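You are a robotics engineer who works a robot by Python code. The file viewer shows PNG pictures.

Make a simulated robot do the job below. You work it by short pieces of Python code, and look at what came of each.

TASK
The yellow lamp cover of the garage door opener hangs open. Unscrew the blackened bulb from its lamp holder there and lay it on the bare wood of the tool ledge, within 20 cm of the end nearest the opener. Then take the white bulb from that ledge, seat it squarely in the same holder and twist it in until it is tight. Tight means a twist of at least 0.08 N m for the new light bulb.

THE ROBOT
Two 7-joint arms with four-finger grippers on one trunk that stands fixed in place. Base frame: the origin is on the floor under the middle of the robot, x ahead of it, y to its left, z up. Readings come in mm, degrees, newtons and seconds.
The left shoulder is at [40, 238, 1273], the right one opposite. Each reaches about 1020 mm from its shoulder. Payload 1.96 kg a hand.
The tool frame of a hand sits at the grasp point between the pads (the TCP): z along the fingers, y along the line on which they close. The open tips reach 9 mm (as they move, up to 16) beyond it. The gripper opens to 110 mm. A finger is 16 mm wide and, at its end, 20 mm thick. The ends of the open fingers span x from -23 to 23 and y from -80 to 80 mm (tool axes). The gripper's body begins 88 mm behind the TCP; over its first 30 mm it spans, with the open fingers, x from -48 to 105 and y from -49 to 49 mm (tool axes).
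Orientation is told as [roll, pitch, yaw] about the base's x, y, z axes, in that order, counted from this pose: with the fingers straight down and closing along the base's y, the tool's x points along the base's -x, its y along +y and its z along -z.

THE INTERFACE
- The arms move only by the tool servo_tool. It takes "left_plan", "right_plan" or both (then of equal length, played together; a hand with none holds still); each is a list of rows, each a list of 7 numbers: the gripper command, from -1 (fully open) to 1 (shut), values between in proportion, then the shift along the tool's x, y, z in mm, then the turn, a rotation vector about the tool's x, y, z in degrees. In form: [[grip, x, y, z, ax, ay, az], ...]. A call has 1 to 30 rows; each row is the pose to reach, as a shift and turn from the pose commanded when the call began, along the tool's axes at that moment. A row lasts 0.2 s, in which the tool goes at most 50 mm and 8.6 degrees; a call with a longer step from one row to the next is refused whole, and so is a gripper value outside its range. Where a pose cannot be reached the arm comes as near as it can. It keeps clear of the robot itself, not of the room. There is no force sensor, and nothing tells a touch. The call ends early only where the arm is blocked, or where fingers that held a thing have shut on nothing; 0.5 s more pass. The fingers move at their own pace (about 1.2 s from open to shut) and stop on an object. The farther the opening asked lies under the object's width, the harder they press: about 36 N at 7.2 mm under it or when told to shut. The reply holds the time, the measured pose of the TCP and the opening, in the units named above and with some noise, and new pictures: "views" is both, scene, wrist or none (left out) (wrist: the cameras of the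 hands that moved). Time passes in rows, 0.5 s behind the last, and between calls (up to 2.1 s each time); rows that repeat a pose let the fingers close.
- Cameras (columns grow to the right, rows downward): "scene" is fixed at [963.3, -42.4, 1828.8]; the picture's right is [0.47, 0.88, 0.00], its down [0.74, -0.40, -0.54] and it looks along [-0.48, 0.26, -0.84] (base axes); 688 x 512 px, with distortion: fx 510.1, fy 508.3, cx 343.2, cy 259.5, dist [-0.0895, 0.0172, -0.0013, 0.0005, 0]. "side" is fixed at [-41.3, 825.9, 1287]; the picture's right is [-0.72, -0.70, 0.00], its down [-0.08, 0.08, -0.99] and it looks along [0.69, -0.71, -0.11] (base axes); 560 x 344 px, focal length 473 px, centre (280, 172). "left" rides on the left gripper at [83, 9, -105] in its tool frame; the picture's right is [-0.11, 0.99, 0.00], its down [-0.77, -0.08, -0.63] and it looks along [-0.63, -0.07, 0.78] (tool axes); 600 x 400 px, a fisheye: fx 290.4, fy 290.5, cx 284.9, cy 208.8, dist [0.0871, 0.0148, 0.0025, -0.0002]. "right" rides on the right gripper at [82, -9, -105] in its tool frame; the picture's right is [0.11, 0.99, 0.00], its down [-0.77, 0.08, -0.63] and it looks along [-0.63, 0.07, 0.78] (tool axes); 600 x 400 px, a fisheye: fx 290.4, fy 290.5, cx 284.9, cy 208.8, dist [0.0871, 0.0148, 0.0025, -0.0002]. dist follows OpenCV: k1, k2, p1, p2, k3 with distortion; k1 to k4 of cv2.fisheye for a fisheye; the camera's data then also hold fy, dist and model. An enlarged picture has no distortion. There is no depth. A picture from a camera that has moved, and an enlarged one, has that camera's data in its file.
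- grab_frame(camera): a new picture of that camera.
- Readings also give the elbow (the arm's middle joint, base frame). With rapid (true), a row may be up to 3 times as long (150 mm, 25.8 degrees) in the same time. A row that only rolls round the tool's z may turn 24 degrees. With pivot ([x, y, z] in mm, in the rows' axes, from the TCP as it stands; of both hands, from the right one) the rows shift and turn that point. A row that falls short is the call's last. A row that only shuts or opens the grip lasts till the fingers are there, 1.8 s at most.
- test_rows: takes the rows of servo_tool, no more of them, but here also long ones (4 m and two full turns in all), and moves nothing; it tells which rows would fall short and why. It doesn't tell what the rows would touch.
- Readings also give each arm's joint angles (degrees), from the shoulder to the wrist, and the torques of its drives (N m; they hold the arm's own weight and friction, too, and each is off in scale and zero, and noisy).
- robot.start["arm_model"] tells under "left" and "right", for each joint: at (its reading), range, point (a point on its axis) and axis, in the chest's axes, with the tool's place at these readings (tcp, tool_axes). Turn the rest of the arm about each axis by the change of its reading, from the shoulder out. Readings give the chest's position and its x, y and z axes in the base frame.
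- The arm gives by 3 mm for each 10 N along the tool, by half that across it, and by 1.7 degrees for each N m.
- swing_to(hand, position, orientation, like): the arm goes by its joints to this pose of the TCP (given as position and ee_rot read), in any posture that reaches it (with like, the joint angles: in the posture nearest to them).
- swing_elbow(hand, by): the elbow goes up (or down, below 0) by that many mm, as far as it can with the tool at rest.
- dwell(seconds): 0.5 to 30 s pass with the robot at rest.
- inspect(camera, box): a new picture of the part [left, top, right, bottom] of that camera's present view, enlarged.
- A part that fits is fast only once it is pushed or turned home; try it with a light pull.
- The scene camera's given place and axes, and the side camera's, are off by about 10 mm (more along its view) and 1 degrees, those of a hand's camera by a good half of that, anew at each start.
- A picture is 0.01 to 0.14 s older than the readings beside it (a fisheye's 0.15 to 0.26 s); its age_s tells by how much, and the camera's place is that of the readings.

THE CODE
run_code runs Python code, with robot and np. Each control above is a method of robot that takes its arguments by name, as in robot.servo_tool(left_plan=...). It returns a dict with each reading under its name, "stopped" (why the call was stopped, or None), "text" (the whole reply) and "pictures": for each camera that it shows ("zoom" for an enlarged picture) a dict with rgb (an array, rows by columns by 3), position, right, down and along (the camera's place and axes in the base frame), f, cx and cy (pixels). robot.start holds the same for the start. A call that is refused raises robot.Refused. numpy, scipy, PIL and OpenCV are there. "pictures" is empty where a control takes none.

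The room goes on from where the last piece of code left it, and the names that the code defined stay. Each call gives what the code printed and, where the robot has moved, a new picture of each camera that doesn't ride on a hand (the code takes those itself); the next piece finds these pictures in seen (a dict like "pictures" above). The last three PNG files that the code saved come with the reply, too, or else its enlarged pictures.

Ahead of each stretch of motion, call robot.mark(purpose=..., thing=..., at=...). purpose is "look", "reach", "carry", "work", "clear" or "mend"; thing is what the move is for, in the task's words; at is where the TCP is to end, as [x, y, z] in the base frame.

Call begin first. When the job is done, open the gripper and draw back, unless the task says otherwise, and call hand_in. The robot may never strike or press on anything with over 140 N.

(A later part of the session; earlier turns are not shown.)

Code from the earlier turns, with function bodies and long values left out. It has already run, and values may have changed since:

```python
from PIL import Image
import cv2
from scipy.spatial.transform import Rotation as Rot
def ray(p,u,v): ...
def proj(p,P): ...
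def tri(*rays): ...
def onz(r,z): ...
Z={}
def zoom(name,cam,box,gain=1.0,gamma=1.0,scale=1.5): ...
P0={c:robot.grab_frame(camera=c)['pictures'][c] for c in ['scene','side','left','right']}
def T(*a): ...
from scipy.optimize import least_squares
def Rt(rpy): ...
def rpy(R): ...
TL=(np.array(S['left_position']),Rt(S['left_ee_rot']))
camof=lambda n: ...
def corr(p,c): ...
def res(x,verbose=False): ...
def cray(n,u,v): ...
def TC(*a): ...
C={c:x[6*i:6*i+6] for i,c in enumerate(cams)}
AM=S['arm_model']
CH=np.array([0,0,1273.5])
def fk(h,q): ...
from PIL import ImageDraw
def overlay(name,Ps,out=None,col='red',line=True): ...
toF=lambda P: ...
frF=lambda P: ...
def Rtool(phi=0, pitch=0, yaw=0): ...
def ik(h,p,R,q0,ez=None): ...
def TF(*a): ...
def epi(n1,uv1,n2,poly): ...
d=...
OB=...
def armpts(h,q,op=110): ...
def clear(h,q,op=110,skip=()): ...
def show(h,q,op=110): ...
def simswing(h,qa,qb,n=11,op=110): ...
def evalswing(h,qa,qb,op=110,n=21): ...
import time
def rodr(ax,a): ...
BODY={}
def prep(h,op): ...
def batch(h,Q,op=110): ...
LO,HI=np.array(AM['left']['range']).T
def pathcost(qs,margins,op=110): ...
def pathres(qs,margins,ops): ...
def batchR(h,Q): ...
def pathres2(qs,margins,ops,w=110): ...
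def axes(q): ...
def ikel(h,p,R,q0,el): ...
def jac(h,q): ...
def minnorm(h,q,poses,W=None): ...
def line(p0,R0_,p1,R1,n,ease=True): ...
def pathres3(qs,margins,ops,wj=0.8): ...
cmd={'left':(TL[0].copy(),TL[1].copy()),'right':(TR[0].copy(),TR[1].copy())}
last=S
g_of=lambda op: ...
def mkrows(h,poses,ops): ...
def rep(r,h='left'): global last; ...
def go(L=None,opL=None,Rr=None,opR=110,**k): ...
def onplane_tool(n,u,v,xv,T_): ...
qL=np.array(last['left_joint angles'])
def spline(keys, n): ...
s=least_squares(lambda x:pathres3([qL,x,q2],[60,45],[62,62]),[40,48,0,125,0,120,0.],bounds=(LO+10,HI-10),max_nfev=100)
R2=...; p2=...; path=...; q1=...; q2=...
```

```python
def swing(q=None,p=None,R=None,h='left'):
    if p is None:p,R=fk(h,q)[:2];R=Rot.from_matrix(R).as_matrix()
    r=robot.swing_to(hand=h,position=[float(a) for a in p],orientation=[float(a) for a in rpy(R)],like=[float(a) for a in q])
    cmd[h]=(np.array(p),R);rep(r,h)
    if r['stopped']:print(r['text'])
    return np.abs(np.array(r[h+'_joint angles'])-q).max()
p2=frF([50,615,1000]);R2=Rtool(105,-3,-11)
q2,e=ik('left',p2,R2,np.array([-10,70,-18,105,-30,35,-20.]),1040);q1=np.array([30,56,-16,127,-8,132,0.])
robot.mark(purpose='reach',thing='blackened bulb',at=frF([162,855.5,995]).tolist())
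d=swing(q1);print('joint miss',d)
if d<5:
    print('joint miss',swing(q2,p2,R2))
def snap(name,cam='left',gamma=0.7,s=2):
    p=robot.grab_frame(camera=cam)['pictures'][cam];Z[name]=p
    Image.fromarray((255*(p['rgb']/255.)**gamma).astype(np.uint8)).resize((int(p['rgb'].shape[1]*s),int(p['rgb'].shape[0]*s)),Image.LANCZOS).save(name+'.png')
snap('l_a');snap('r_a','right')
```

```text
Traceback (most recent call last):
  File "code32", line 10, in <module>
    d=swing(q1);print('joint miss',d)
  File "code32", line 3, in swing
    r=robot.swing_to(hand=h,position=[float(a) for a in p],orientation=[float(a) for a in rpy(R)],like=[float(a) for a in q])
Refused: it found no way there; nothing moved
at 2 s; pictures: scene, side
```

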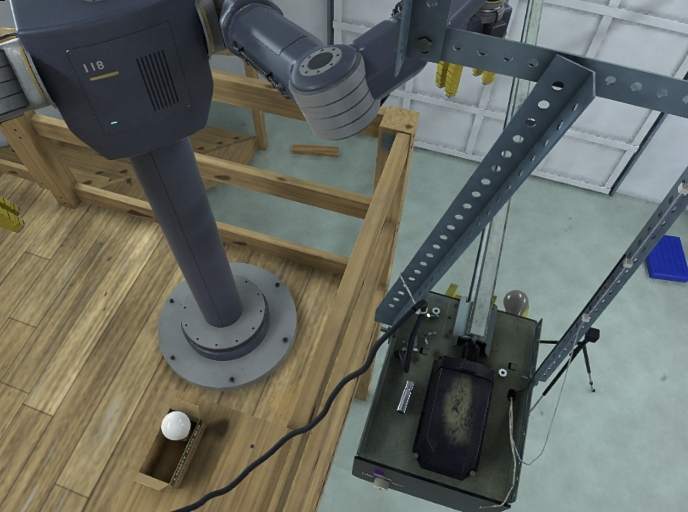

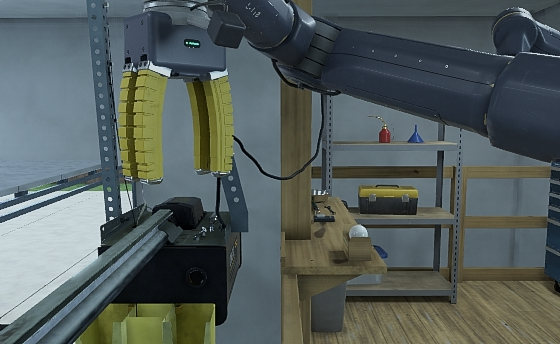

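```python
print(rpy(fk('left',q1)[1]))
for qa,qb in(([62,28,24,120,10,118,10.],[18,58,-13,124,-12,108,0.]),([58,30,20,120,8,115,10.],[14,58,-10,122,-16,100,0.])):
    qa=np.array(qa);qb=np.array(qb)
    for a,b in((qL,qa),(qa,qb),(qb,q2)):print(evalswing('left',a,b,62),toF(fk('left',b)[0]).round(),rpy(fk('left',b)[1]))
```

```text
[123.378   4.779  88.126]
((89, 'elbow', 'rail'), 81, 0, 336) [-292.  496. 1397.] [68.704 40.233 62.122]
((50, 'elbow', 'post'), 58, 0, 291) [ -55.  434. 1324.] [131.335  -3.888 118.738]
((42, 'cam', 'rail'), 64, 0, 414) [  50.  615. 1000.] [  93.106  -14.979 -147.503]
((91, 'elbow', 'rail'), 96, 0, 362) [-269.  487. 1415.] [80.199 41.159 72.87 ]
((42, 'elbow', 'post'), 57, 0, 308) [ -23.  436. 1301.] [129.346  -7.531 131.475]
((41, 'cam', 'rail'), 51, 0, 377) [  50.  615. 1000.] [  93.106  -14.979 -147.503]
at 2 s; pictures: none, as the robot has not moved
```

```python
qa=np.array([62,28,24,120,10,118,10.]);qb=np.array([18,58,-13,124,-12,108,0.])
def snap(name,cam='left',gamma=0.7,s=2):
    p=robot.grab_frame(camera=cam)['pictures'][cam];Z[name]=p
    Image.fromarray((255*(p['rgb']/255.)**gamma).astype(np.uint8)).resize((int(p['rgb'].shape[1]*s),int(p['rgb'].shape[0]*s)),Image.LANCZOS).save(name+'.png')
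robot.mark(purpose='reach',thing='blackened bulb',at=frF([162,855.5,995]).tolist())
d=swing(qa);print('joint miss',d)
if d<4:
    d=swing(qb);print('joint miss',d)
snap('l_a');snap('r_a','right')
```

```text
left t 4.4 stop None tcp [-291.3  496.  1397.4] err [ 0.8 -0.1  0.2] rot [0.13 0.04 0.18] op 62.7
   q [108.9 -12.6  78.  119.8 -21.7  69.8 103.5] el [ 192.  445. 1420.] tq [22.19, -1.39, -9.15, -4.97, -1.19, -0.83, -0.05]
joint miss 93.5
at 4 s; pictures: scene, side, l_a.png, r_a.png
```

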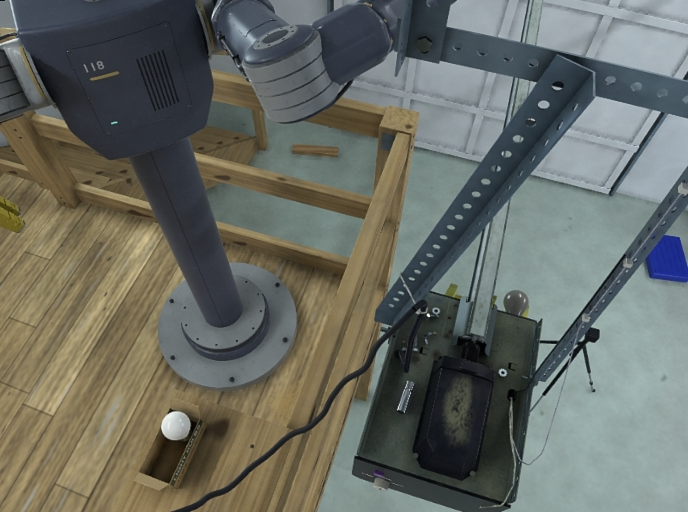

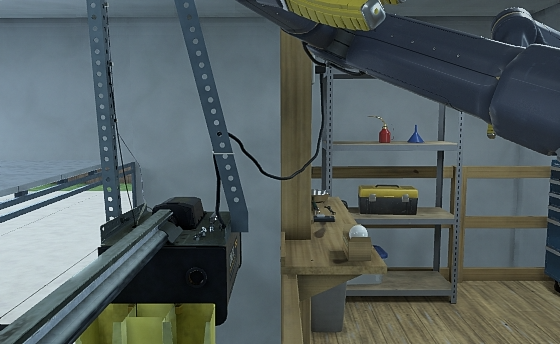

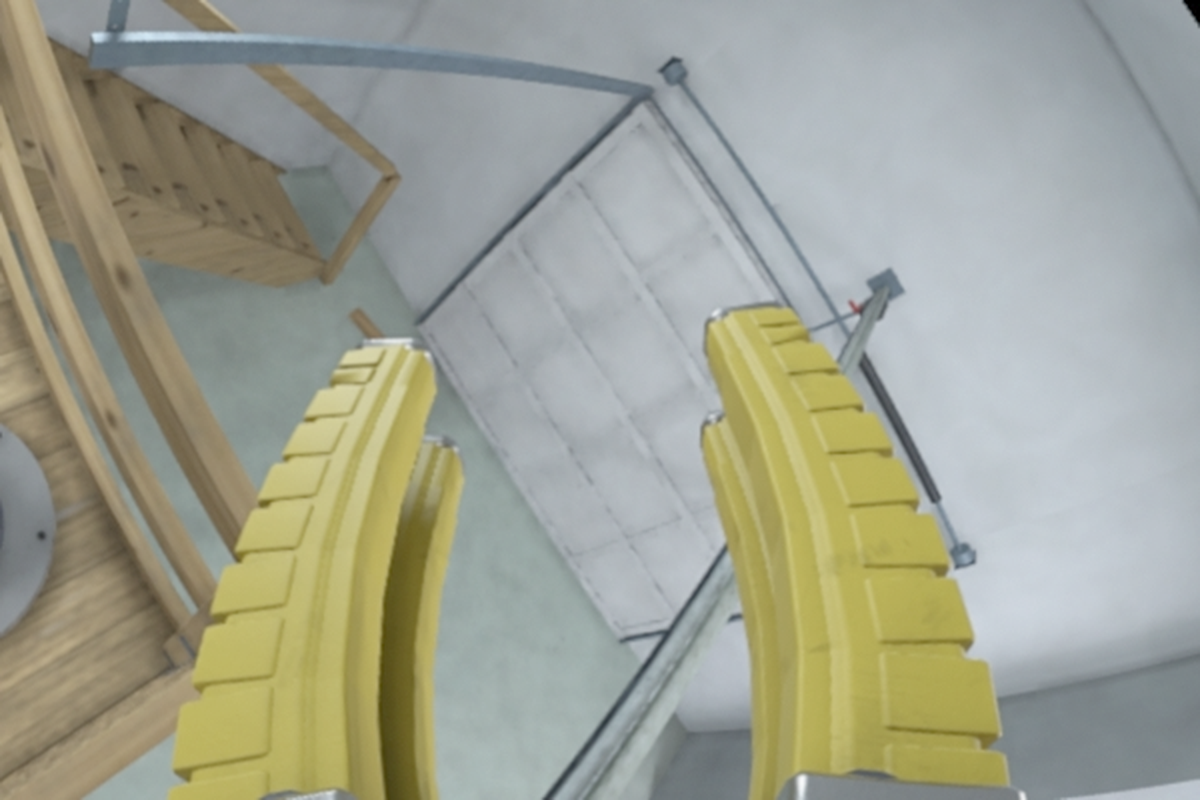

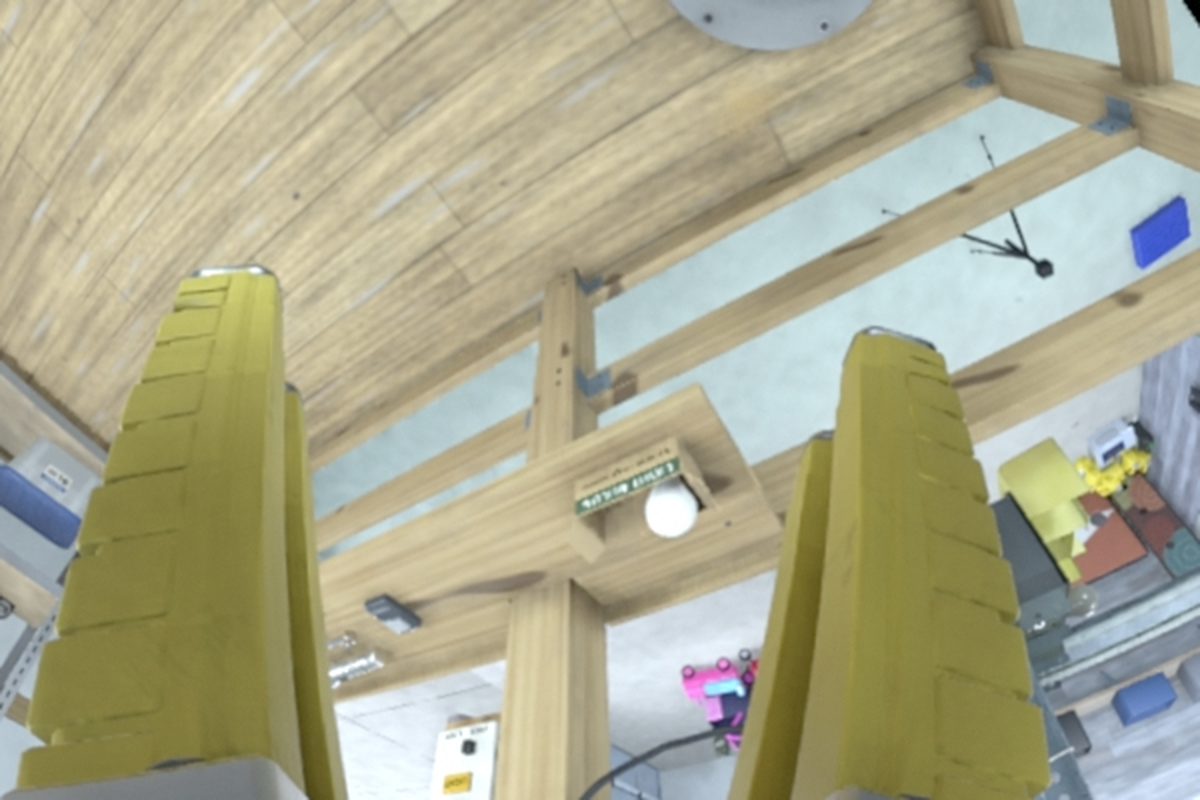

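```python
_M={h:(np.array(AM[h]['point']),np.array(AM[h]['axis'])/np.linalg.norm(AM[h]['axis'],axis=1)[:,None],np.array(AM[h]['at']),np.array(AM[h]['tcp']),Rot.from_matrix(np.array(AM[h]['tool_axes']).T).as_matrix()) for h in AM}
def fk(h,q):
    Pm,Am,at,tc,Rm=_M[h];R=np.eye(3);t=np.zeros(3);P=[];A=[]
    for i in range(7):
        p=Pm[i];P.append(R@p+t+CH);A.append(R@Am[i]);Ri=cv2.Rodrigues(Am[i]*np.radians(q[i]-at[i]))[0]
        t=R@(p-Ri@p)+t;R=R@Ri
    return R@tc+t+CH,R@Rm,np.array(P),np.array(A),None
def minnorm(h,q,poses,n=2):
    q=q.copy();out=[]
    for p,R in poses:
        for it in range(n+1):
            t,Rr,J=jac(h,q);e=np.r_[(p-t)/1000,cv2.Rodrigues(R@Rr.T)[0].ravel()]/max(n-it,1)
            q=q+np.degrees(J.T@np.linalg.solve(J@J.T+1e-6*np.eye(6),e))
        out.append(q.copy())
    return np.array(out)
print('minnorm would give',minnorm('left',qL,line(*TL,*cmd['left'],20))[-1])
qn=np.array(last['left_joint angles']);print(axes(qn))
way=[fk('left',q)[:2] for q in np.vstack([np.linspace(qa,qb,13)[1:],np.linspace(qb,q2,13)[1:]])]
for ez in(1420,1300,1200,1125,1090):
    q,e=ik('left',*cmd['left'],qn+(qa-qn)*(1420-ez)/300,ez);print(ez,round(e,1));show('left',q,62)
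    for qq in minnorm('left',q,way)[3::4]:show('left',qq,62)
```

```text
minnorm would give [ 73.893   9.501  39.078 120.004  11.659  91.613  41.855]
('z', array([-0.81, -0.51, -0.28]), 'x', array([ 0.24, -0.73,  0.64]))
1420 0.0
[109. -13.  78. 120. -21.  69. 103.] tcp [-292.  496. 1397.] wr [-106.  612. 1460.] el [ 193.  445. 1420.] [(152, 'elbow', 'strut'), (167, 'elbow', 'strut2'), (175, 'elbow', 'hang')]
[ 91. -15.  70. 121. -36.  80. 107.] tcp [-221.  468. 1425.] wr [ -55.  621. 1394.] el [ 224.  445. 1291.] [(120, 'elbow', 'strut'), (126, 'fore1', 'strut'), (132, 'upper', 'strut')]
[ 72. -18.  66. 123. -50.  95. 109.] tcp [-129.  453. 1402.] wr [ -19.  621. 1294.] el [ 223.  418. 1156.] [(134, 'fore1', 'strut'), (147, 'fore2', 'strut'), (153, 'elbow', 'cord')]
[ 53. -19.  64. 124. -62. 113. 107.] tcp [ -55.  434. 1324.] wr [ -19.  601. 1174.] el [ 185.  365. 1027.] [(101, 'j6', 'rail'), (110, 'elbow', 'railing'), (117, 'fore1', 'railing')]
[ 37.  -8.  56. 117. -91. 139.  59.] tcp [  23.  465. 1245.] wr [ -56.  631. 1110.] el [ 81. 369. 932.] [(29, 'fore1', 'railing'), (42, 'fore2', 'railing'), (60, 'j6', 'rail')]
[  19.    5.   46.  110. -109.  135.   22.] tcp [  67.  532. 1132.] wr [-107.  651. 1046.] el [-69. 358. 867.] [(-12, 'fore1', 'railing'), (-10, 'fore2', 'railing'), (60, 'j6', 'rail')]
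[   9.   13.   45.  103. -121.  123.    2.] tcp [  50.  615. 1000.] wr [-173.  658.  988.] el [-167.  340.  855.] [(-35, 'fore2', 'railing'), (0, 'fore1', 'railing'), (57, 'fing', 'railing')]
1300 0.0
[ 91.  -6.  59. 120.  -1.  74.  75.] tcp [-292.  496. 1397.] wr [-106.  612. 1460.] el [ 178.  501. 1300.] [(115, 'elbow', 'strut'), (117, 'upper', 'strut'), (118, 'fore1', 'strut')]
[ 74.  -6.  51. 121. -17.  78.  82.] tcp [-221.  468. 1425.] wr [ -55.  621. 1394.] el [ 172.  490. 1170.] [(118, 'elbow', 'strut'), (127, 'elbow', 'opener'), (128, 'upper', 'strut')]
[ 55.  -6.  45. 123. -32.  87.  86.] tcp [-129.  453. 1402.] wr [ -19.  621. 1294.] el [ 135.  448. 1038.] [(66, 'elbow', 'railing'), (94, 'upper', 'railing'), (95, 'fore1', 'railing')]
[ 35.  -5.  42. 124. -46.  99.  88.] tcp [ -55.  434. 1324.] wr [ -19.  601. 1174.] el [ 63. 377. 925.] [(45, 'fore1', 'railing'), (60, 'fore2', 'railing'), (65, 'elbow', 'railing')]
[ 26.   1.  42. 117. -75. 120.  55.] tcp [  23.  465. 1245.] wr [ -56.  631. 1110.] el [-16. 371. 886.] [(1, 'fore1', 'railing'), (14, 'fore2', 'railing'), (62, 'j6', 'rail')]
[ 14.  11.  38. 110. -95. 121.  25.] tcp [  67.  532. 1132.] wr [-107.  651. 1046.] el [-130.  360.  862.] [(-14, 'fore1', 'railing'), (-13, 'fore2', 'railing'), (60, 'j6', 'rail')]
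[   4.   18.   39.  103. -110.  110.    6.] tcp [  50.  615. 1000.] wr [-173.  658.  988.] el [-215.  341.  861.] [(-32, 'fore2', 'railing'), (0, 'fore1', 'railing'), (33, 'elbow', 'back')]
1200 0.0
[ 77.   6.  43. 120.  10.  87.  49.] tcp [-292.  496. 1397.] wr [-106.  612. 1460.] el [ 112.  551. 1200.] [(126, 'elbow', 'strut'), (137, 'elbow', 'opener'), (140, 'upper', 'opener')]
[ 61.   8.  35. 121.  -3.  85.  56.] tcp [-221.  468. 1425.] wr [ -55.  621. 1394.] el [  79.  532. 1088.] [(108, 'elbow', 'railing'), (126, 'elbow', 'opener'), (131, 'upper', 'railing')]
[ 43.   9.  29. 123. -17.  87.  61.] tcp [-129.  453. 1402.] wr [ -19.  621. 1294.] el [ 17. 486. 979.] [(9, 'elbow', 'railing'), (25, 'upper', 'railing'), (26, 'fore1', 'railing')]
[ 24.  12.  25. 124. -32.  94.  65.] tcp [ -55.  434. 1324.] wr [ -19.  601. 1174.] el [-76. 411. 892.] [(7, 'fore1', 'railing'), (24, 'elbow', 'railing'), (30, 'fore2', 'railing')]
[ 16.  15.  28. 117. -59. 105.  45.] tcp [  23.  465. 1245.] wr [ -56.  631. 1110.] el [-134.  391.  875.] [(-13, 'fore1', 'railing'), (0, 'fore2', 'railing'), (47, 'elbow', 'railing')]
[  7.  21.  29. 110. -80. 104.  25.] tcp [  67.  532. 1132.] wr [-107.  651. 1046.] el [-213.  372.  873.] [(-21, 'fore1', 'railing'), (-14, 'fore2', 'railing'), (30, 'elbow', 'back')]
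[ -2.  25.  31. 103. -95.  95.   9.] tcp [  50.  615. 1000.] wr [-173.  658.  988.] el [-279.  348.  880.] [(-40, 'elbow', 'back'), (-24, 'fore2', 'railing'), (-15, 'upper', 'back')]
1125 0.0
[ 64.  25.  26. 120.  11. 113.  16.] tcp [-292.  496. 1397.] wr [-106.  612. 1460.] el [ -27.  597. 1125.] [(93, 'elbow', 'rail'), (106, 'upper', 'rail'), (107, 'fore1', 'rail')]
[ 50.  29.  18. 121.   4. 105.  21.] tcp [-221.  468. 1425.] wr [ -55.  621. 1394.] el [ -85.  576. 1053.] [(92, 'elbow', 'railing'), (98, 'upper', 'railing'), (99, 'fore1', 'railing')]
[ 34.  33.  11. 123.  -6.  99.  26.] tcp [-129.  453. 1402.] wr [ -19.  621. 1294.] el [-156.  535.  989.] [(13, 'elbow', 'railing'), (32, 'upper', 'railing'), (33, 'fore1', 'railing')]
[ 16.  37.   6. 124. -17.  97.  30.] tcp [ -55.  434. 1324.] wr [ -19.  601. 1174.] el [-246.  476.  946.] [(-1, 'upper', 'railing'), (0, 'elbow', 'railing'), (0, 'fore1', 'railing')]
[  7.  39.   9. 117. -37.  92.  21.] tcp [  23.  465. 1245.] wr [ -56.  631. 1110.] el [-291.  446.  939.] [(-12, 'upper', 'post'), (-11, 'fore1', 'post'), (-8, 'upper', 'back')]
[ -2.  41.  12. 110. -53.  82.  12.] tcp [  67.  532. 1132.] wr [-107.  651. 1046.] el [-340.  418.  944.] [(-22, 'elbow', 'back'), (-13, 'upper', 'back'), (-12, 'fore1', 'back')]
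[-11.  43.  16. 103. -66.  69.   5.] tcp [  50.  615. 1000.] wr [-173.  658.  988.] el [-386.  388.  956.] [(-25, 'elbow', 'back'), (-14, 'fore1', 'post'), (-5, 'fore1', 'back')]
1090 14.3
[ 56.  34.  21. 121.   7. 127.  -0.] tcp [-292.  496. 1389.] wr [-104.  613. 1443.] el [-105.  601. 1098.] [(94, 'elbow', 'rail'), (96, 'fore1', 'rail'), (100, 'upper', 'rail')]
[ 47.  40.  10. 121.   2. 117.   3.] tcp [-221.  468. 1425.] wr [ -55.  621. 1394.] el [-164.  588. 1068.] [(96, 'fore1', 'rail'), (97, 'elbow', 'railing'), (105, 'elbow', 'rail')]
[ 33.  46.   1. 123.  -4. 109.   7.] tcp [-129.  453. 1402.] wr [ -19.  621. 1294.] el [-233.  555. 1031.] [(47, 'elbow', 'railing'), (74, 'upper', 'railing'), (75, 'fore1', 'railing')]
[ 16.  51.  -5. 124. -13. 103.  11.] tcp [ -55.  434. 1324.] wr [ -19.  601. 1174.] el [-310.  511. 1011.] [(16, 'elbow', 'post'), (26, 'elbow', 'railing'), (32, 'elbow', 'back')]
[  6.  53.  -3. 117. -25.  90.   3.] tcp [  23.  465. 1245.] wr [ -56.  631. 1110.] el [-353.  486. 1012.] [(18, 'elbow', 'post'), (27, 'elbow', 'back'), (39, 'elbow', 'railing')]
[ -4.  55.   0. 110. -34.  74.  -3.] tcp [  67.  532. 1132.] wr [-107.  651. 1046.] el [-393.  459. 1020.] [(26, 'elbow', 'post'), (35, 'elbow', 'back'), (51, 'fore1', 'post')]
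[-15.  57.   4. 103. -42.  57.  -8.] tcp [  50.  615. 1000.] wr [-173.  658.  988.] el [-430.  431. 1031.] [(40, 'fore1', 'post'), (47, 'elbow', 'post'), (48, 'fore2', 'post')]
at 4 s; pictures: none, as the robot has not moved
```

```python
def rv(R):return cv2.Rodrigues(R)[0].ravel()
def ex(v):return cv2.Rodrigues(np.array(v,float))[0]
def bez(keys,n):
    # B-spline style smooth path over control poses
    from scipy.interpolate import BSpline
    m=len(keys);k=min(3,m-1);kn=np.r_[np.zeros(k),np.linspace(0,1,m-k+1),np.ones(k)]
    Bm=BSpline(kn,np.eye(m),k)(np.arange(1,n+1)/n);Cm=np.cumsum(Bm[:,::-1],1)[:,::-1]
    P=Bm@np.array([a[0] for a in keys]);w=[rv(keys[i][1].T@keys[i+1][1]) for i in range(m-1)];out=[]
    for j in range(n):
        R=keys[0][1]
        for i in range(m-1):R=R@ex(w[i]*Cm[j,i+1])
        out.append((P[j],R))
    return out
def optpath(q0,start,vias,end,ez_end,mg=35,op=62,n=30,nfev=25,extra=None,wr=120):
    def build(x):
        x=x.reshape(-1,6);return bez([start]+[(v[0]+d[:3]*100,ex(d[3:])@v[1]) for v,d in zip(vias,x)]+[end],n)
    def f(x):
        path=build(x);Q=minnorm('left',q0,path,1);t,dd=batch('left',Q,op)
        Pp=np.array([start[0]]+[p for p,R in path]);Rs=np.array([start[1]]+[R for p,R in path])
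        r=[0.35*np.diff(Pp,axis=0).ravel(),0.35*wr*np.diff(Rs,axis=0).ravel(),1.5*np.maximum((mg[:,None] if np.ndim(mg) else mg)-dd,0).ravel(),2*np.maximum(Q-(HI-14),0).ravel(),2*np.maximum(LO+14-Q,0).ravel(),2*np.maximum(25-Q[:,5],0),2*np.maximum(Q[:,5]-130,0)]
        if ez_end is not None:r.append([2*(fk('left',Q[-1])[2][3][2]-ez_end)])
        if extra:r.append(extra(path,Q))
        return np.concatenate(r)
    s=least_squares(f,np.zeros(6*len(vias)),max_nfev=nfev,diff_step=None);x=s.x.reshape(-1,6)
    print('cost',s.cost)
    return [start]+[(v[0]+d[:3]*100,ex(d[3:])@v[1]) for v,d in zip(vias,x)]+[end]
def showpath(q0,path,op=62,step=3):
    Q=minnorm('left',q0,path)
    for q in Q[step-1::step]:
        t,R,P,A,_=fk('left',q);print(q.round(),'tcp',toF(t).round(),'z',toF(R[:,2]).round(1),'x',toF(R[:,0]).round(1),'el',toF(P[3]).round(),clear('left',q,op)[:2])
    print('len',np.linalg.norm(np.diff([p for p,R in path],axis=0),axis=1).sum().round(),'minclear',batch('left',Q,op)[1].min().round());return Q
qs,e=ik('left',*cmd['left'],qa,1122)
end=(frF([108,855.5,992]),Rtool(150))
vias=[fk('left',(qa+qb)/2)[:2],fk('left',qb)[:2],fk('left',(qb+q2)/2)[:2],(frF([60,640,960]),Rtool(130,0,-5)),(frF([85,820,955]),Rtool(160))]
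t0=time.time();mg=np.r_[np.full(18,50),np.linspace(50,18,12)]
keys=optpath(qs,cmd['left'],vias,end,1003,mg);print(time.time()-t0)
Q=showpath(qs,bez(keys,30),step=2)
```

```text
cost 2874.5436106641396
9.6730477809906
[ 52.  30.  21. 119.   6. 115.  21.] tcp [-259.  495. 1401.] z [-0.8 -0.6 -0. ] x [ 0.5 -0.7  0.5] el [ -91.  583. 1064.] [(97, 'fore1', 'rail'), (106, 'elbow', 'railing')]
[ 42.  37.  17. 117.  -0. 115.  30.] tcp [-225.  493. 1407.] z [-0.7 -0.7  0.2] x [ 0.7 -0.6  0.3] el [-160.  569. 1036.] [(66, 'elbow', 'railing'), (80, 'upper', 'railing')]
[ 33.  45.  16. 115.  -7. 115.  38.] tcp [-194.  491. 1409.] z [-0.4 -0.8  0.4] x [ 0.9 -0.5 -0. ] el [-235.  556. 1032.] [(53, 'elbow', 'railing'), (75, 'upper', 'railing')]
[ 22.  52.  18. 114. -13. 113.  44.] tcp [-166.  490. 1398.] z [-0.2 -0.9  0.5] x [ 0.9 -0.3 -0.3] el [-308.  534. 1039.] [(49, 'elbow', 'post'), (55, 'elbow', 'railing')]
[  7.  56.  24. 114. -18. 109.  47.] tcp [-141.  490. 1370.] z [ 0.1 -0.8  0.5] x [ 0.9 -0.2 -0.5] el [-369.  500. 1044.] [(49, 'elbow', 'post'), (60, 'elbow', 'back')]
[ -7.  56.  31. 115. -23. 103.  51.] tcp [-121.  493. 1327.] z [ 0.3 -0.8  0.5] x [ 0.8 -0.1 -0.6] el [-411.  459. 1039.] [(45, 'elbow', 'post'), (50, 'j6', 'rail')]
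[-18.  54.  35. 116. -29.  99.  54.] tcp [-104.  500. 1271.] z [ 0.5 -0.7  0.5] x [ 0.7 -0.  -0.8] el [-440.  417. 1030.] [(54, 'elbow', 'post'), (58, 'j6', 'rail')]
[-24.  52.  34. 113. -37.  98.  53.] tcp [ -91.  511. 1203.] z [ 0.7 -0.6  0.4] x [ 0.5  0.  -0.8] el [-458.  388. 1028.] [(62, 'j6', 'rail'), (65, 'wrist', 'rail')]
[-27.  52.  30. 108. -45.  98.  50.] tcp [ -80.  528. 1128.] z [ 0.8 -0.6  0.3] x [ 0.4  0.  -0.9] el [-465.  381. 1032.] [(56, 'j6', 'rail'), (60, 'wrist', 'rail')]
[-25.  54.  22. 101. -52.  98.  47.] tcp [ -66.  554. 1058.] z [ 0.8 -0.5  0.2] x [ 0.3  0.1 -1. ] el [-460.  395. 1036.] [(48, 'wrist', 'rail'), (49, 'fore2', 'rail')]
[-18.  56.  13.  93. -57.  97.  44.] tcp [ -49.  592. 1000.] z [ 0.9 -0.5  0.1] x [ 0.1  0.1 -1. ] el [-439.  424. 1036.] [(41, 'wrist', 'rail'), (42, 'fore1', 'post')]
[ -6.  57.   4.  83. -62.  97.  42.] tcp [-23. 644. 963.] z [ 0.9 -0.5 -0. ] x [ 0.1  0.2 -1. ] el [-404.  458. 1030.] [(33, 'body', 'rail'), (33, 'fore1', 'post')]
[  7.  55.  -3.  73. -68.  95.  41.] tcp [ 11. 707. 950.] z [ 0.9 -0.4 -0.1] x [ 0.   0.3 -1. ] el [-357.  492. 1023.] [(29, 'elbow', 'post'), (30, 'body', 'rail')]
[ 18.  51.  -6.  64. -71.  90.  41.] tcp [ 55. 779. 960.] z [ 1.  -0.2 -0.1] x [ 0.   0.4 -0.9] el [-304.  519. 1017.] [(22, 'elbow', 'post'), (24, 'fore2', 'rail')]
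[ 27.  44.  -2.  59. -73.  77.  40.] tcp [108. 855. 992.] z [ 1. -0.  0.] x [ 0.   0.5 -0.9] el [-244.  534. 1005.] [(8, 'fing', 'cover'), (18, 'fore2', 'rail')]
len 878.0 minclear 8.0
at 4 s; pictures: none, as the robot has not moved
```

```python
r=robot.swing_elbow(hand='left',by=-298);rep(r);print(r['text'])
```

```text
left t 6.8 stop None tcp [-293.1  496.2 1397.2] err [-1.1 -0.   0. ] rot [0.03 0.01 0.28] op 62.7
   q [ 64.1  24.   26.9 119.9  11.5 111.9  17.1] el [ -20.  595. 1124.] tq [21.44, 7.49, -2.49, -1.22, -0.11, -1.39, 0.0]
time: 6.8
left_position: [150.4, 556.3, 1397.2]
left_ee_rot: [68.7, 40.2, 62.4]
left_opening: 62.7
left_joint angles: [64.1, 24.0, 26.9, 119.9, 11.5, 111.9, 17.1]
left_joint torques: [21.44, 7.49, -2.49, -1.22, -0.11, -1.39, 0.0]
left_elbow: [411.8, 430.0, 1124.0]
right_position: [349.4, -315.4, 1243.2]
right_ee_rot: [0.0, 0.0, 5.4]
right_opening: 109.8
right_joint angles: [121.4, 65.2, -88.6, 134.6, -103.9, 126.6, -157.3]
right_joint torques: [16.43, -9.32, 2.13, -5.48, -0.02, -0.32, 0.31]
right_elbow: [223.5, -625.5, 1386.8]
chest position: [-0.4, -0.4, 1274.5]
chest axes: [[1.0, -0.0001, -0.0001], [0.0001, 1.0, 0.0002], [0.0001, -0.0002, 1.0]]
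at 7 s; pictures: scene, side
```

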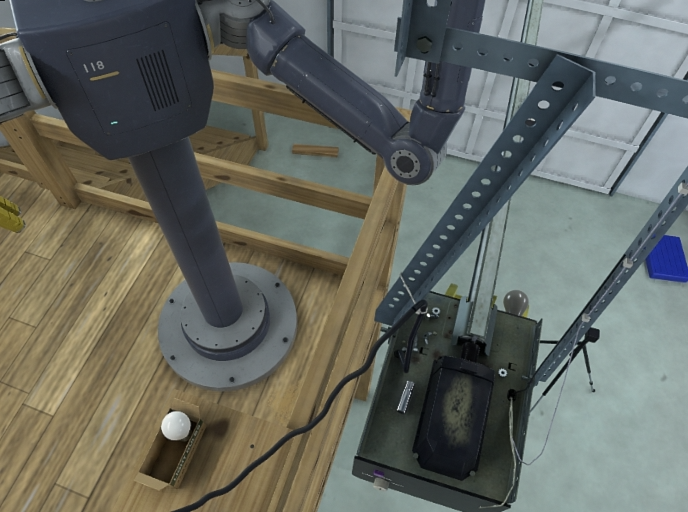

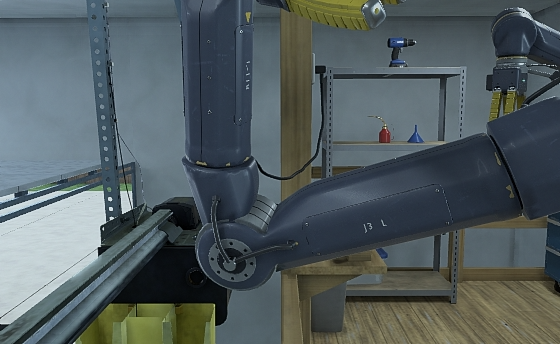

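```python
def resample(start,dense,mm=42,deg=7.8,ease=0.0):
    Pz=[start]+dense;d=[max(np.linalg.norm(b[0]-a[0])/mm,np.degrees(np.linalg.norm(rv(a[1].T@b[1])))/deg) for a,b in zip(Pz[:-1],Pz[1:])]
    u=np.r_[0,np.cumsum(d)];n=int(np.ceil(u[-1]*(1+0.5*ease)));s=np.arange(1,n+1)/n;s=(1-ease)*s+ease*(3*s**2-2*s**3);out=[]
    for k in s*u[-1]:
        i=min(np.searchsorted(u,k-1e-9)-1,len(d)-1);f=(k-u[i])/d[i];a,b=Pz[i],Pz[i+1]
        out.append((a[0]+(b[0]-a[0])*f,a[1]@ex(rv(a[1].T@b[1])*f)))
    return out
qcur=lambda:np.array(last['left_joint angles'])
end=(frF([100,855.5,990]),Rtool(150))
keys=optpath(qcur(),cmd['left'],keys[1:-1],end,1005,mg)
dense=bez(keys,120);part=resample(cmd['left'],dense[:44])
Q=showpath(qcur(),part,step=2)
print(robot.test_rows(left_plan=mkrows('left',part,62))['text'])
if batch('left',Q,62)[1].min()>40:
    go(part,62);print('pred',Q[-1])
```

```text
cost 2716.130132456372
[ 56.  27.  23. 119.  10. 112.  24.] tcp [-270.  501. 1403.] z [-0.8 -0.6 -0.1] x [ 0.4 -0.7  0.5] el [ -61.  586. 1080.] [(100, 'fore1', 'rail'), (105, 'elbow', 'rail')]
[ 48.  32.  19. 118.   8. 112.  31.] tcp [-251.  504. 1411.] z [-0.8 -0.6  0.1] x [ 0.6 -0.7  0.4] el [-110.  577. 1050.] [(88, 'elbow', 'railing'), (91, 'fore1', 'rail')]
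[ 41.  38.  17. 117.   6. 112.  37.] tcp [-233.  506. 1418.] z [-0.7 -0.7  0.3] x [ 0.7 -0.7  0.2] el [-167.  568. 1034.] [(64, 'elbow', 'railing'), (79, 'upper', 'railing')]
[ 34.  44.  16. 116.   4. 111.  43.] tcp [-216.  508. 1422.] z [-0.6 -0.7  0.4] x [ 0.8 -0.6  0. ] el [-227.  556. 1030.] [(52, 'elbow', 'railing'), (73, 'upper', 'railing')]
[ 25.  50.  16. 115.   1. 110.  48.] tcp [-199.  509. 1421.] z [-0.4 -0.7  0.5] x [ 0.8 -0.6 -0.2] el [-287.  540. 1035.] [(51, 'elbow', 'railing'), (59, 'elbow', 'post')]
[ 14.  55.  20. 114.  -2. 109.  53.] tcp [-181.  511. 1407.] z [-0.2 -0.8  0.6] x [ 0.8 -0.5 -0.4] el [-345.  516. 1043.] [(48, 'elbow', 'post'), (62, 'elbow', 'back')]
[ -0.  57.  25. 114.  -7. 106.  56.] tcp [-162.  515. 1375.] z [ 0.1 -0.7  0.7] x [ 0.7 -0.4 -0.5] el [-393.  481. 1044.] [(50, 'elbow', 'post'), (57, 'j6', 'rail')]
len 173.0 minclear 46.0
every row is in reach
left t 10.4 stop None tcp [-151.6  516.9 1351.5] err [ 0.3 -0.7  0.7] rot [-0.12 -0.12 -0.14] op 62.7
   q [ -6.8  56.3  28.4 114.  -10.  103.9  58.5] el [-411.  460. 1039.] tq [8.55, 26.67, 8.21, 2.93, 1.04, -0.37, -0.1]
pred [ -6.946  56.559  28.348 113.782 -10.153 104.28   58.076]
at 10 s; pictures: scene, side
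```

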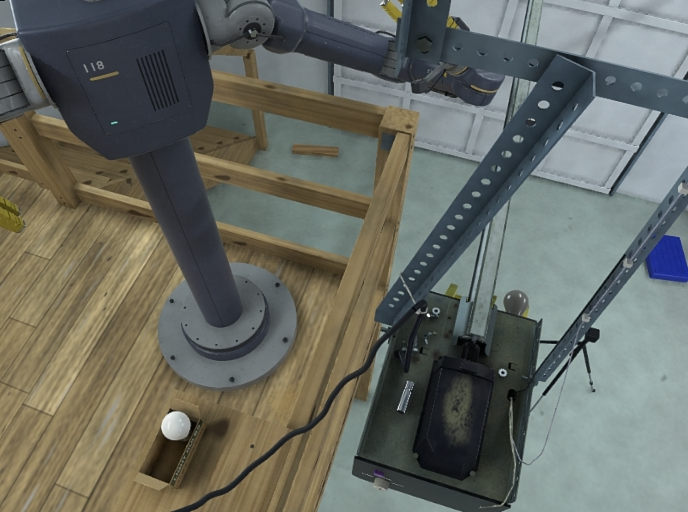

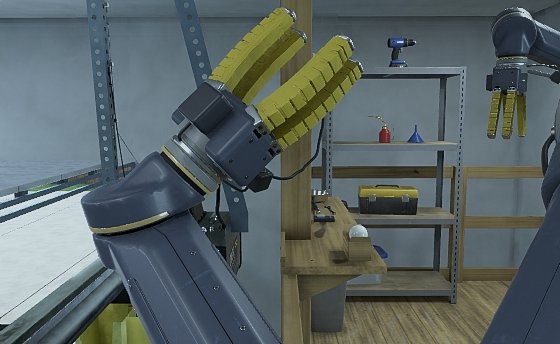

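```python
def drawarm(name,q,op=62):
    p=corr(Z[name],C[camof(name)]);im=Image.open(name+'.png');s=2;im=im.resize((im.width*s,im.height*s),Image.LANCZOS);d=ImageDraw.Draw(im)
    for k,(Pp,r) in armpts('left',q,op).items():
        uv=proj(p,Pp)*s;dep=(Pp-p['position'])@p['along']
        for a,z in zip(uv,dep):
            if z<50:continue
            rr=max(2,s*r*p['f']/z);d.ellipse([a[0]-rr,a[1]-rr,a[0]+rr,a[1]+rr],outline='red' if r else 'lime')
    im.save(name+'.png')
zoom('sd_w','side',[0,0,560,344],gamma=0.6);drawarm('sd_w',qcur())
zoom('sc_w','scene',[350,0,530,130],gamma=0.6);drawarm('sc_w',qcur())
```

```text
at 10 s; pictures: sd_w.png, sc_w.png
```

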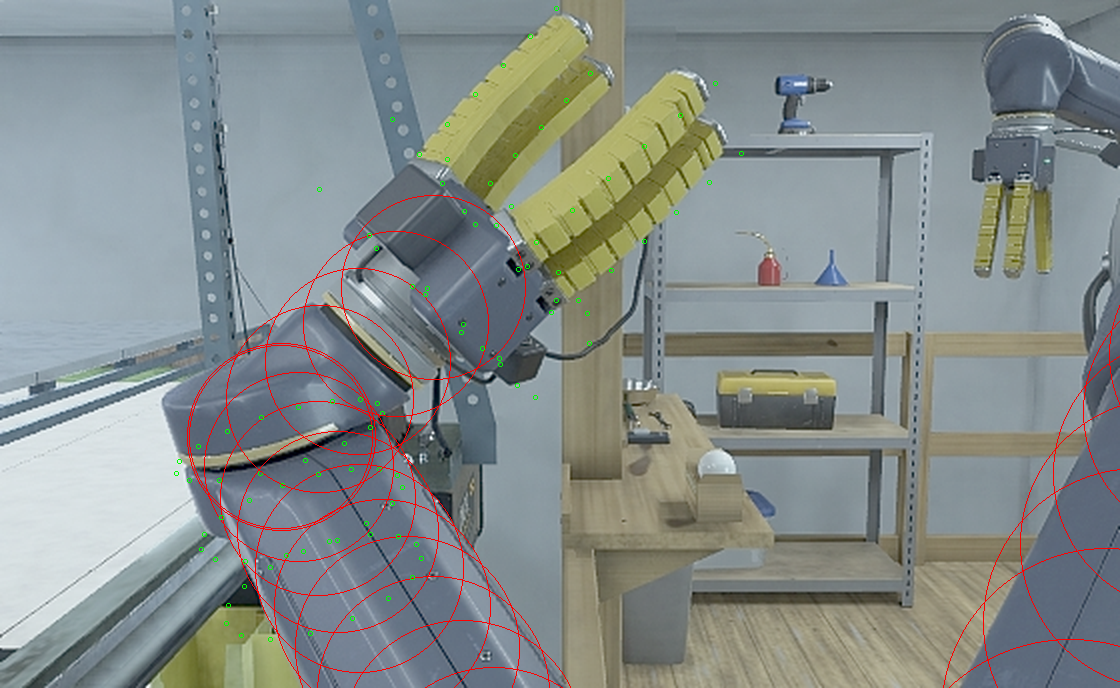

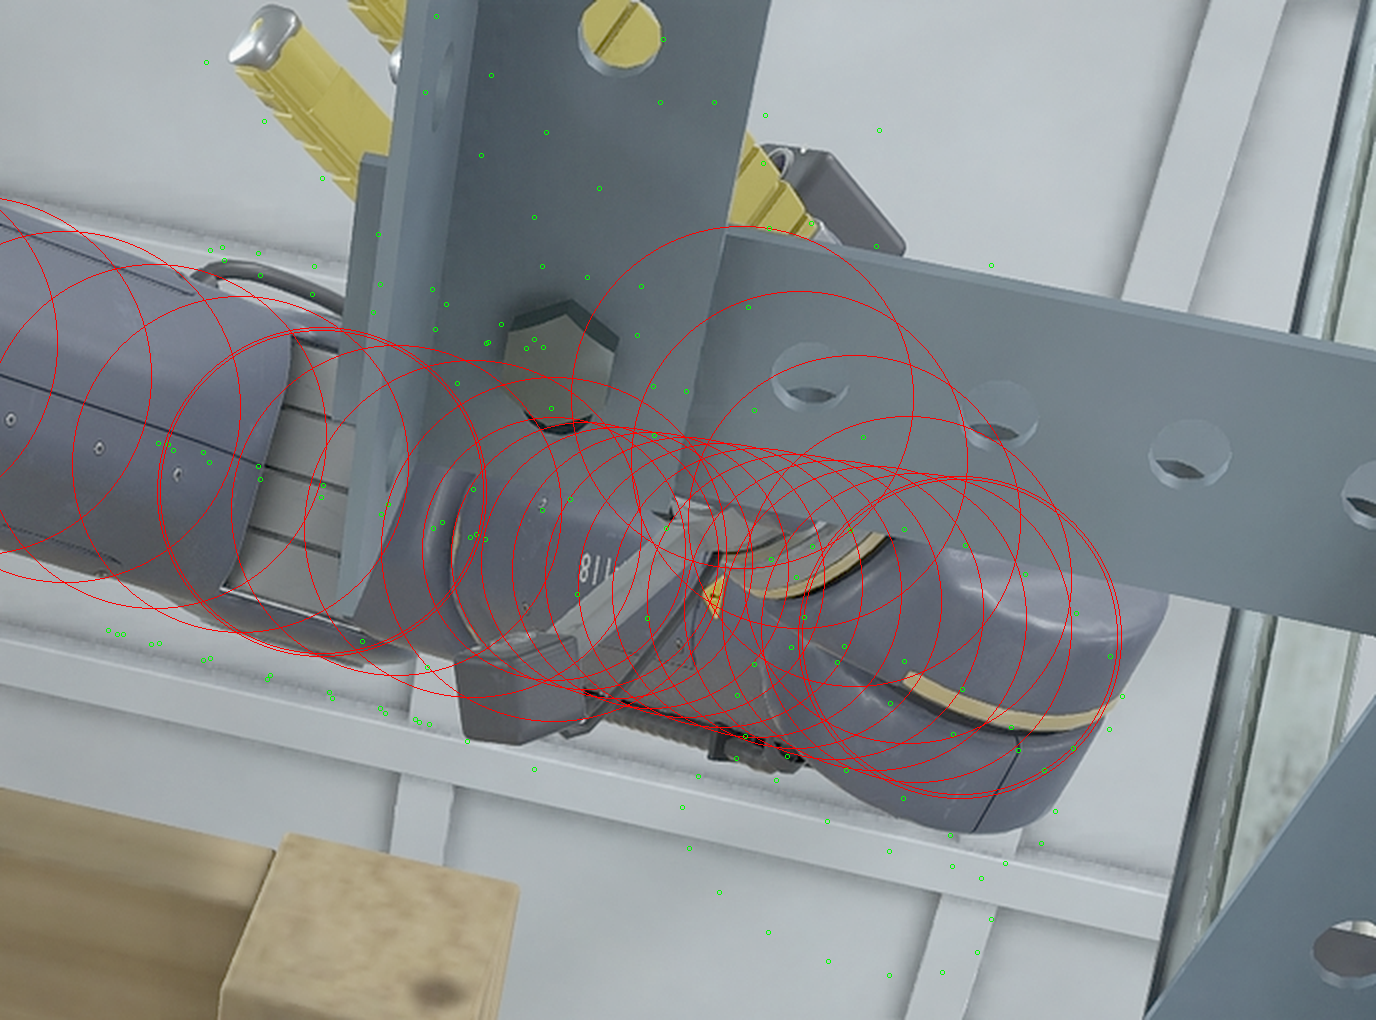

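```python
def armpts(h,q,op=110):
    t,R,P,A,_=fk(h,q);o={}
    seg=lambda a,b,n:np.linspace(a,b,n)
    def cyl(c,ax,r,l0,l1):
        u=np.cross(ax,[.3,.5,.8]);u/=np.linalg.norm(u);v=np.cross(ax,u);an=np.linspace(0,2*np.pi,16,endpoint=False)
        return np.vstack([c+ax*l+r*(np.outer(np.cos(an),u)+np.outer(np.sin(an),v)) for l in(l0,(l0+l1)/2,l1)])
    o['upper']=(seg(P[1],P[3],12),54);o['elbow']=(cyl(P[3],A[3],54,-60,60),0)
    o['fore1']=(seg(P[3],P[4],4),52);o['fore2']=(seg(P[4],P[5],12),42)
    o['j6']=(cyl(P[5],A[5],45,-40,60),0);o['wrist']=(seg(P[5],t-130*R[:,2],5),41)
    bx=lambda xs,ys,zs:np.array([[x,y,z] for x in xs for y in ys for z in zs])@R.T+t
    o['body']=(np.vstack([bx([-30,0,30],[-49,0,49],[-132,-88]),bx([-52],[-24,0,24],[-135,-88])]),0);o['cam']=(bx([60,107],[-10,27],[-130,-84]),0)
    held=op<50;fp=[bx([-23,23],[-y,y],[z]) for y,z in zip([49,53+max(0,op-62)*.1,54+max(0,op-62)*.27,op/2+23,op/2+22],[-88,-60,-32,-9,14])]
    if held:fp+=[cyl(t,R[:,2],13,40,66)]
    o['fing']=(np.vstack(fp),0)
    return o
BODY.clear()
vias=[dense[58],dense[78],dense[96],dense[110]]
mg2=np.r_[np.full(14,45),np.linspace(45,18,16)]
keys2=optpath(qcur(),cmd['left'],vias,end,1002,mg2)
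dense2=bez(keys2,120);part=resample(cmd['left'],dense2,mm=44,ease=0.3);print(len(part))
Q=showpath(qcur(),part,step=2);show('left',Q[-1],62)
print(robot.test_rows(left_plan=mkrows('left',part,62))['text'])
```

```text
cost 1218.7846907600556
20
[-14.  54.  29. 112. -15. 103.  60.] tcp [-137.  530. 1300.] z [ 0.3 -0.6  0.7] x [ 0.7 -0.4 -0.6] el [-428.  429. 1027.] [(46, 'j6', 'rail'), (48, 'elbow', 'post')]
[-22.  52.  30. 111. -19.  98.  61.] tcp [-122.  541. 1250.] z [ 0.5 -0.5  0.7] x [ 0.6 -0.4 -0.7] el [-450.  397. 1026.] [(44, 'j6', 'rail'), (56, 'fore2', 'rail')]
[-29.  52.  30. 109. -23.  93.  61.] tcp [-108.  554. 1188.] z [ 0.7 -0.4  0.6] x [ 0.5 -0.3 -0.8] el [-471.  371. 1032.] [(55, 'j6', 'rail'), (64, 'fore1', 'post')]
[-30.  54.  25. 101. -31.  95.  59.] tcp [ -99.  574. 1111.] z [ 0.8 -0.4  0.5] x [ 0.4 -0.3 -0.9] el [-474.  377. 1042.] [(49, 'j6', 'rail'), (57, 'fore1', 'post')]
[-21.  57.  13.  88. -44. 105.  50.] tcp [ -89.  609. 1036.] z [ 0.8 -0.4  0.3] x [ 0.2 -0.2 -0.9] el [-449.  420. 1045.] [(41, 'fore2', 'post'), (42, 'j6', 'rail')]
[ -1.  58.  -1.  72. -58. 114.  39.] tcp [-60. 665. 985.] z [ 0.9 -0.5  0.2] x [ 0.2 -0.1 -1. ] el [-391.  475. 1036.] [(34, 'fore1', 'post'), (36, 'body', 'rail')]
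[ 15.  55.  -9.  59. -69. 115.  31.] tcp [-13. 729. 970.] z [ 0.9 -0.5  0.1] x [ 0.2  0.1 -1. ] el [-328.  517. 1030.] [(31, 'body', 'rail'), (38, 'fore2', 'rail')]
[ 25.  51. -10.  52. -73. 107.  28.] tcp [ 35. 787. 972.] z [ 0.9 -0.3  0. ] x [ 0.1  0.3 -0.9] el [-280.  539. 1030.] [(25, 'fore2', 'rail'), (28, 'body', 'rail')]
[ 28.  47.  -6.  53. -73.  93.  32.] tcp [ 74. 829. 981.] z [ 1.  -0.2  0. ] x [ 0.1  0.5 -0.9] el [-256.  542. 1020.] [(22, 'fore2', 'rail'), (29, 'body', 'rail')]
[ 26.  45.  -1.  59. -73.  78.  40.] tcp [100. 855. 990.] z [ 1. -0. -0.] x [ 0.   0.5 -0.9] el [-247.  532. 1004.] [(16, 'fing', 'cover'), (20, 'fore2', 'rail')]
len 644.0 minclear 16.0
[ 26.  45.  -1.  59. -73.  78.  40.] tcp [100. 855. 990.] wr [-128.  856.  990.] el [-247.  532. 1004.] [(16, 'fing', 'cover'), (20, 'fore2', 'rail'), (24, 'elbow', 'railing')]
every row is in reach
at 10 s; pictures: scene, side
```

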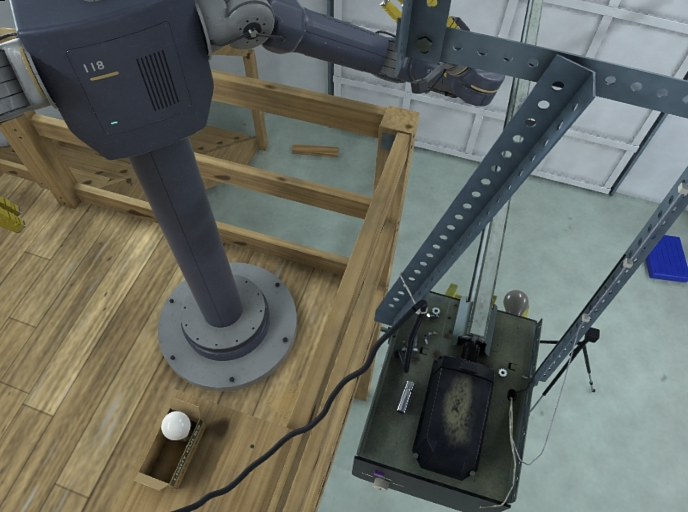

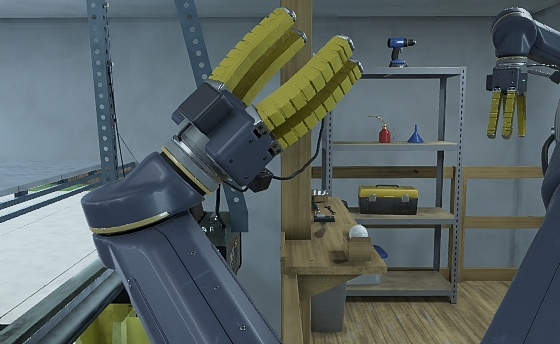

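```python
go(part[:14],62);print('pred',Q[13])
snap('l_b');zoom('sc_b','scene',[380,60,600,330],gamma=0.7)
```

```text
left t 13.7 stop None tcp [-12.9 729.2 970.7] err [0.5 0.2 0.9] rot [ 0.03 -0.22 -0.42] op 62.7
   q [ 16.1  55.1 -11.1  58.8 -67.5 115.2  29.7] el [-325.  520. 1036.] tq [15.17, 28.72, 8.54, 4.43, 1.5, 0.68, -0.06]
pred [ 15.389  54.518  -9.225  59.162 -68.574 114.913  30.692]
at 14 s; pictures: scene, side, l_b.png, sc_b.png
```

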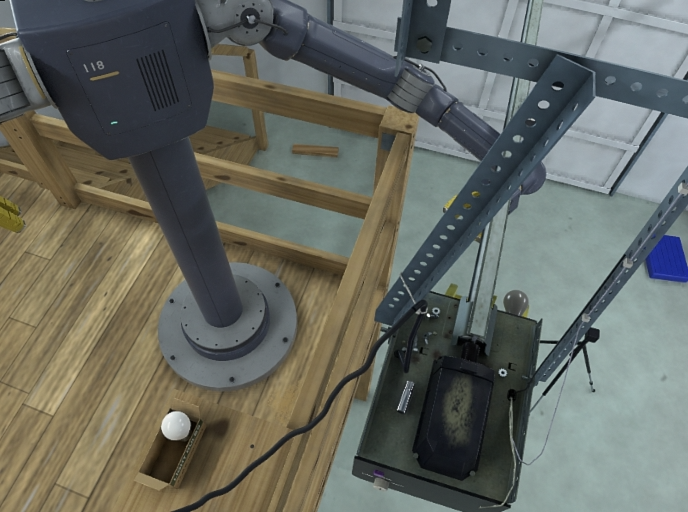

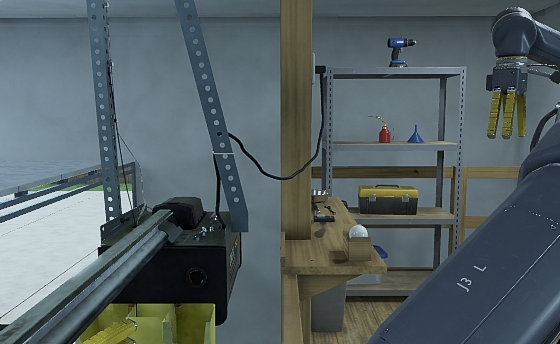

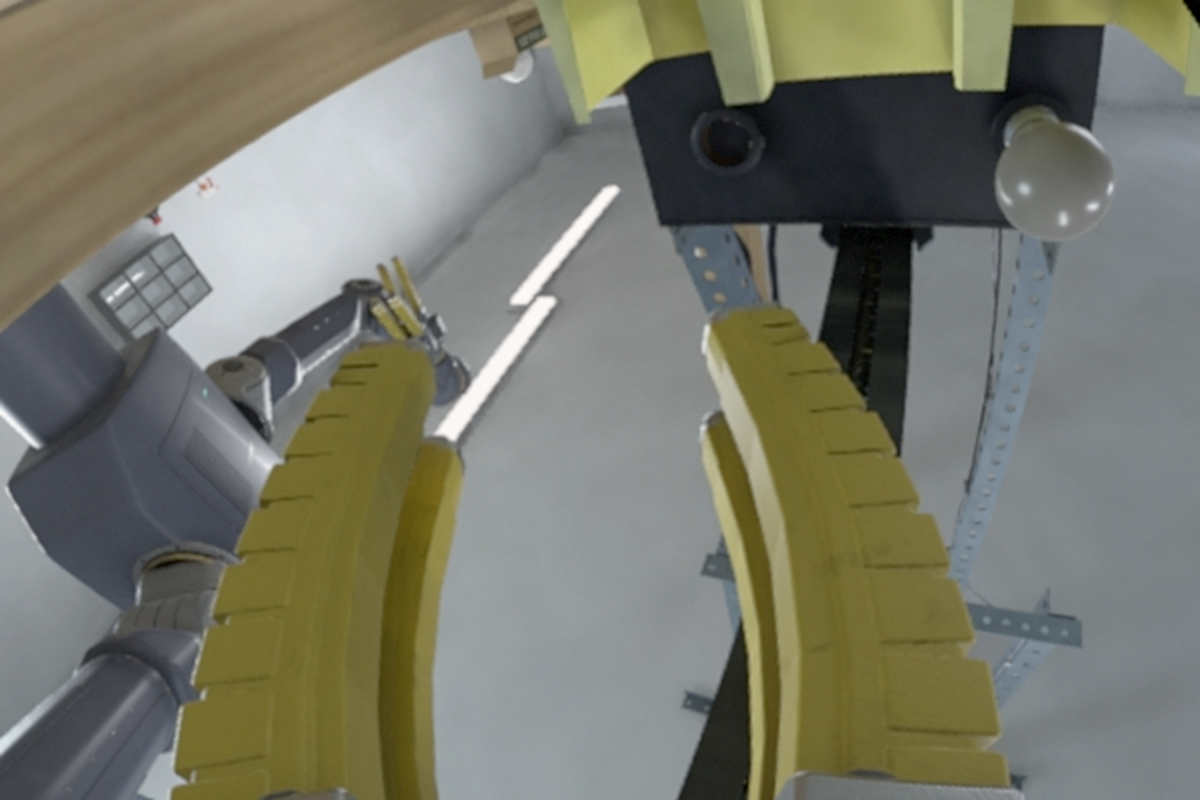

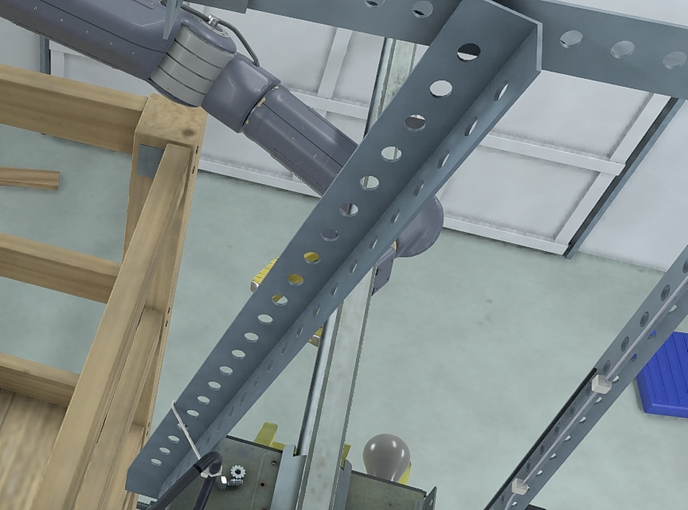

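```python
def camR(p):return np.stack([p['right'],p['down'],p['along']],1)
CC={c:np.r_[camR(P0[c]).T@C[c][:3],camR(P0[c]).T@C[c][3:]] for c in('left','right')}   # in the camera's own axes
CR={n:camR(P0[camof(n)]) for n in list(Z)+['left','right'] if camof(n) in CC}
for n in('l_a','r_a','l_b'):CR[n]=camR(Z[n])
POSE={}
def zoom(name,cam,box,gain=1.0,gamma=1.0,s=1,save=True):
    p=robot.inspect(camera=cam,box=[int(round(b)) for b in box])['pictures']['zoom'];Z[name]=p;POSE[name]=(np.array(last['left_position']),Rt(last['left_ee_rot']))
    if cam in CC:CR[name]=camR(robot.grab_frame(camera=cam)['pictures'][cam])
    im=Image.fromarray((np.clip((p['rgb']/255.)**gamma*gain,0,1)*255).astype(np.uint8))
    if s!=1:im=im.resize((im.width*s,im.height*s),Image.LANCZOS)
    if save:im.save(name+'.png')
    return p
def cp(n):
    c=camof(n);p=Z[n] if n in Z else P0[n]
    return corr(p,np.r_[CR[n]@CC[c][:3],CR[n]@CC[c][3:]] if c in CC else C[c])
def cray(n,u,v):return ray(cp(n),u,v)
zoom('l_b1','left',[465,0,600,135],gamma=0.55)
zoom('l_b2','left',[275,0,410,135],gamma=0.55)
zoom('l_b3','left',[380,90,500,210],gamma=0.45)
```

```text
at 14 s; pictures: l_b1.png, l_b2.png, l_b3.png
```

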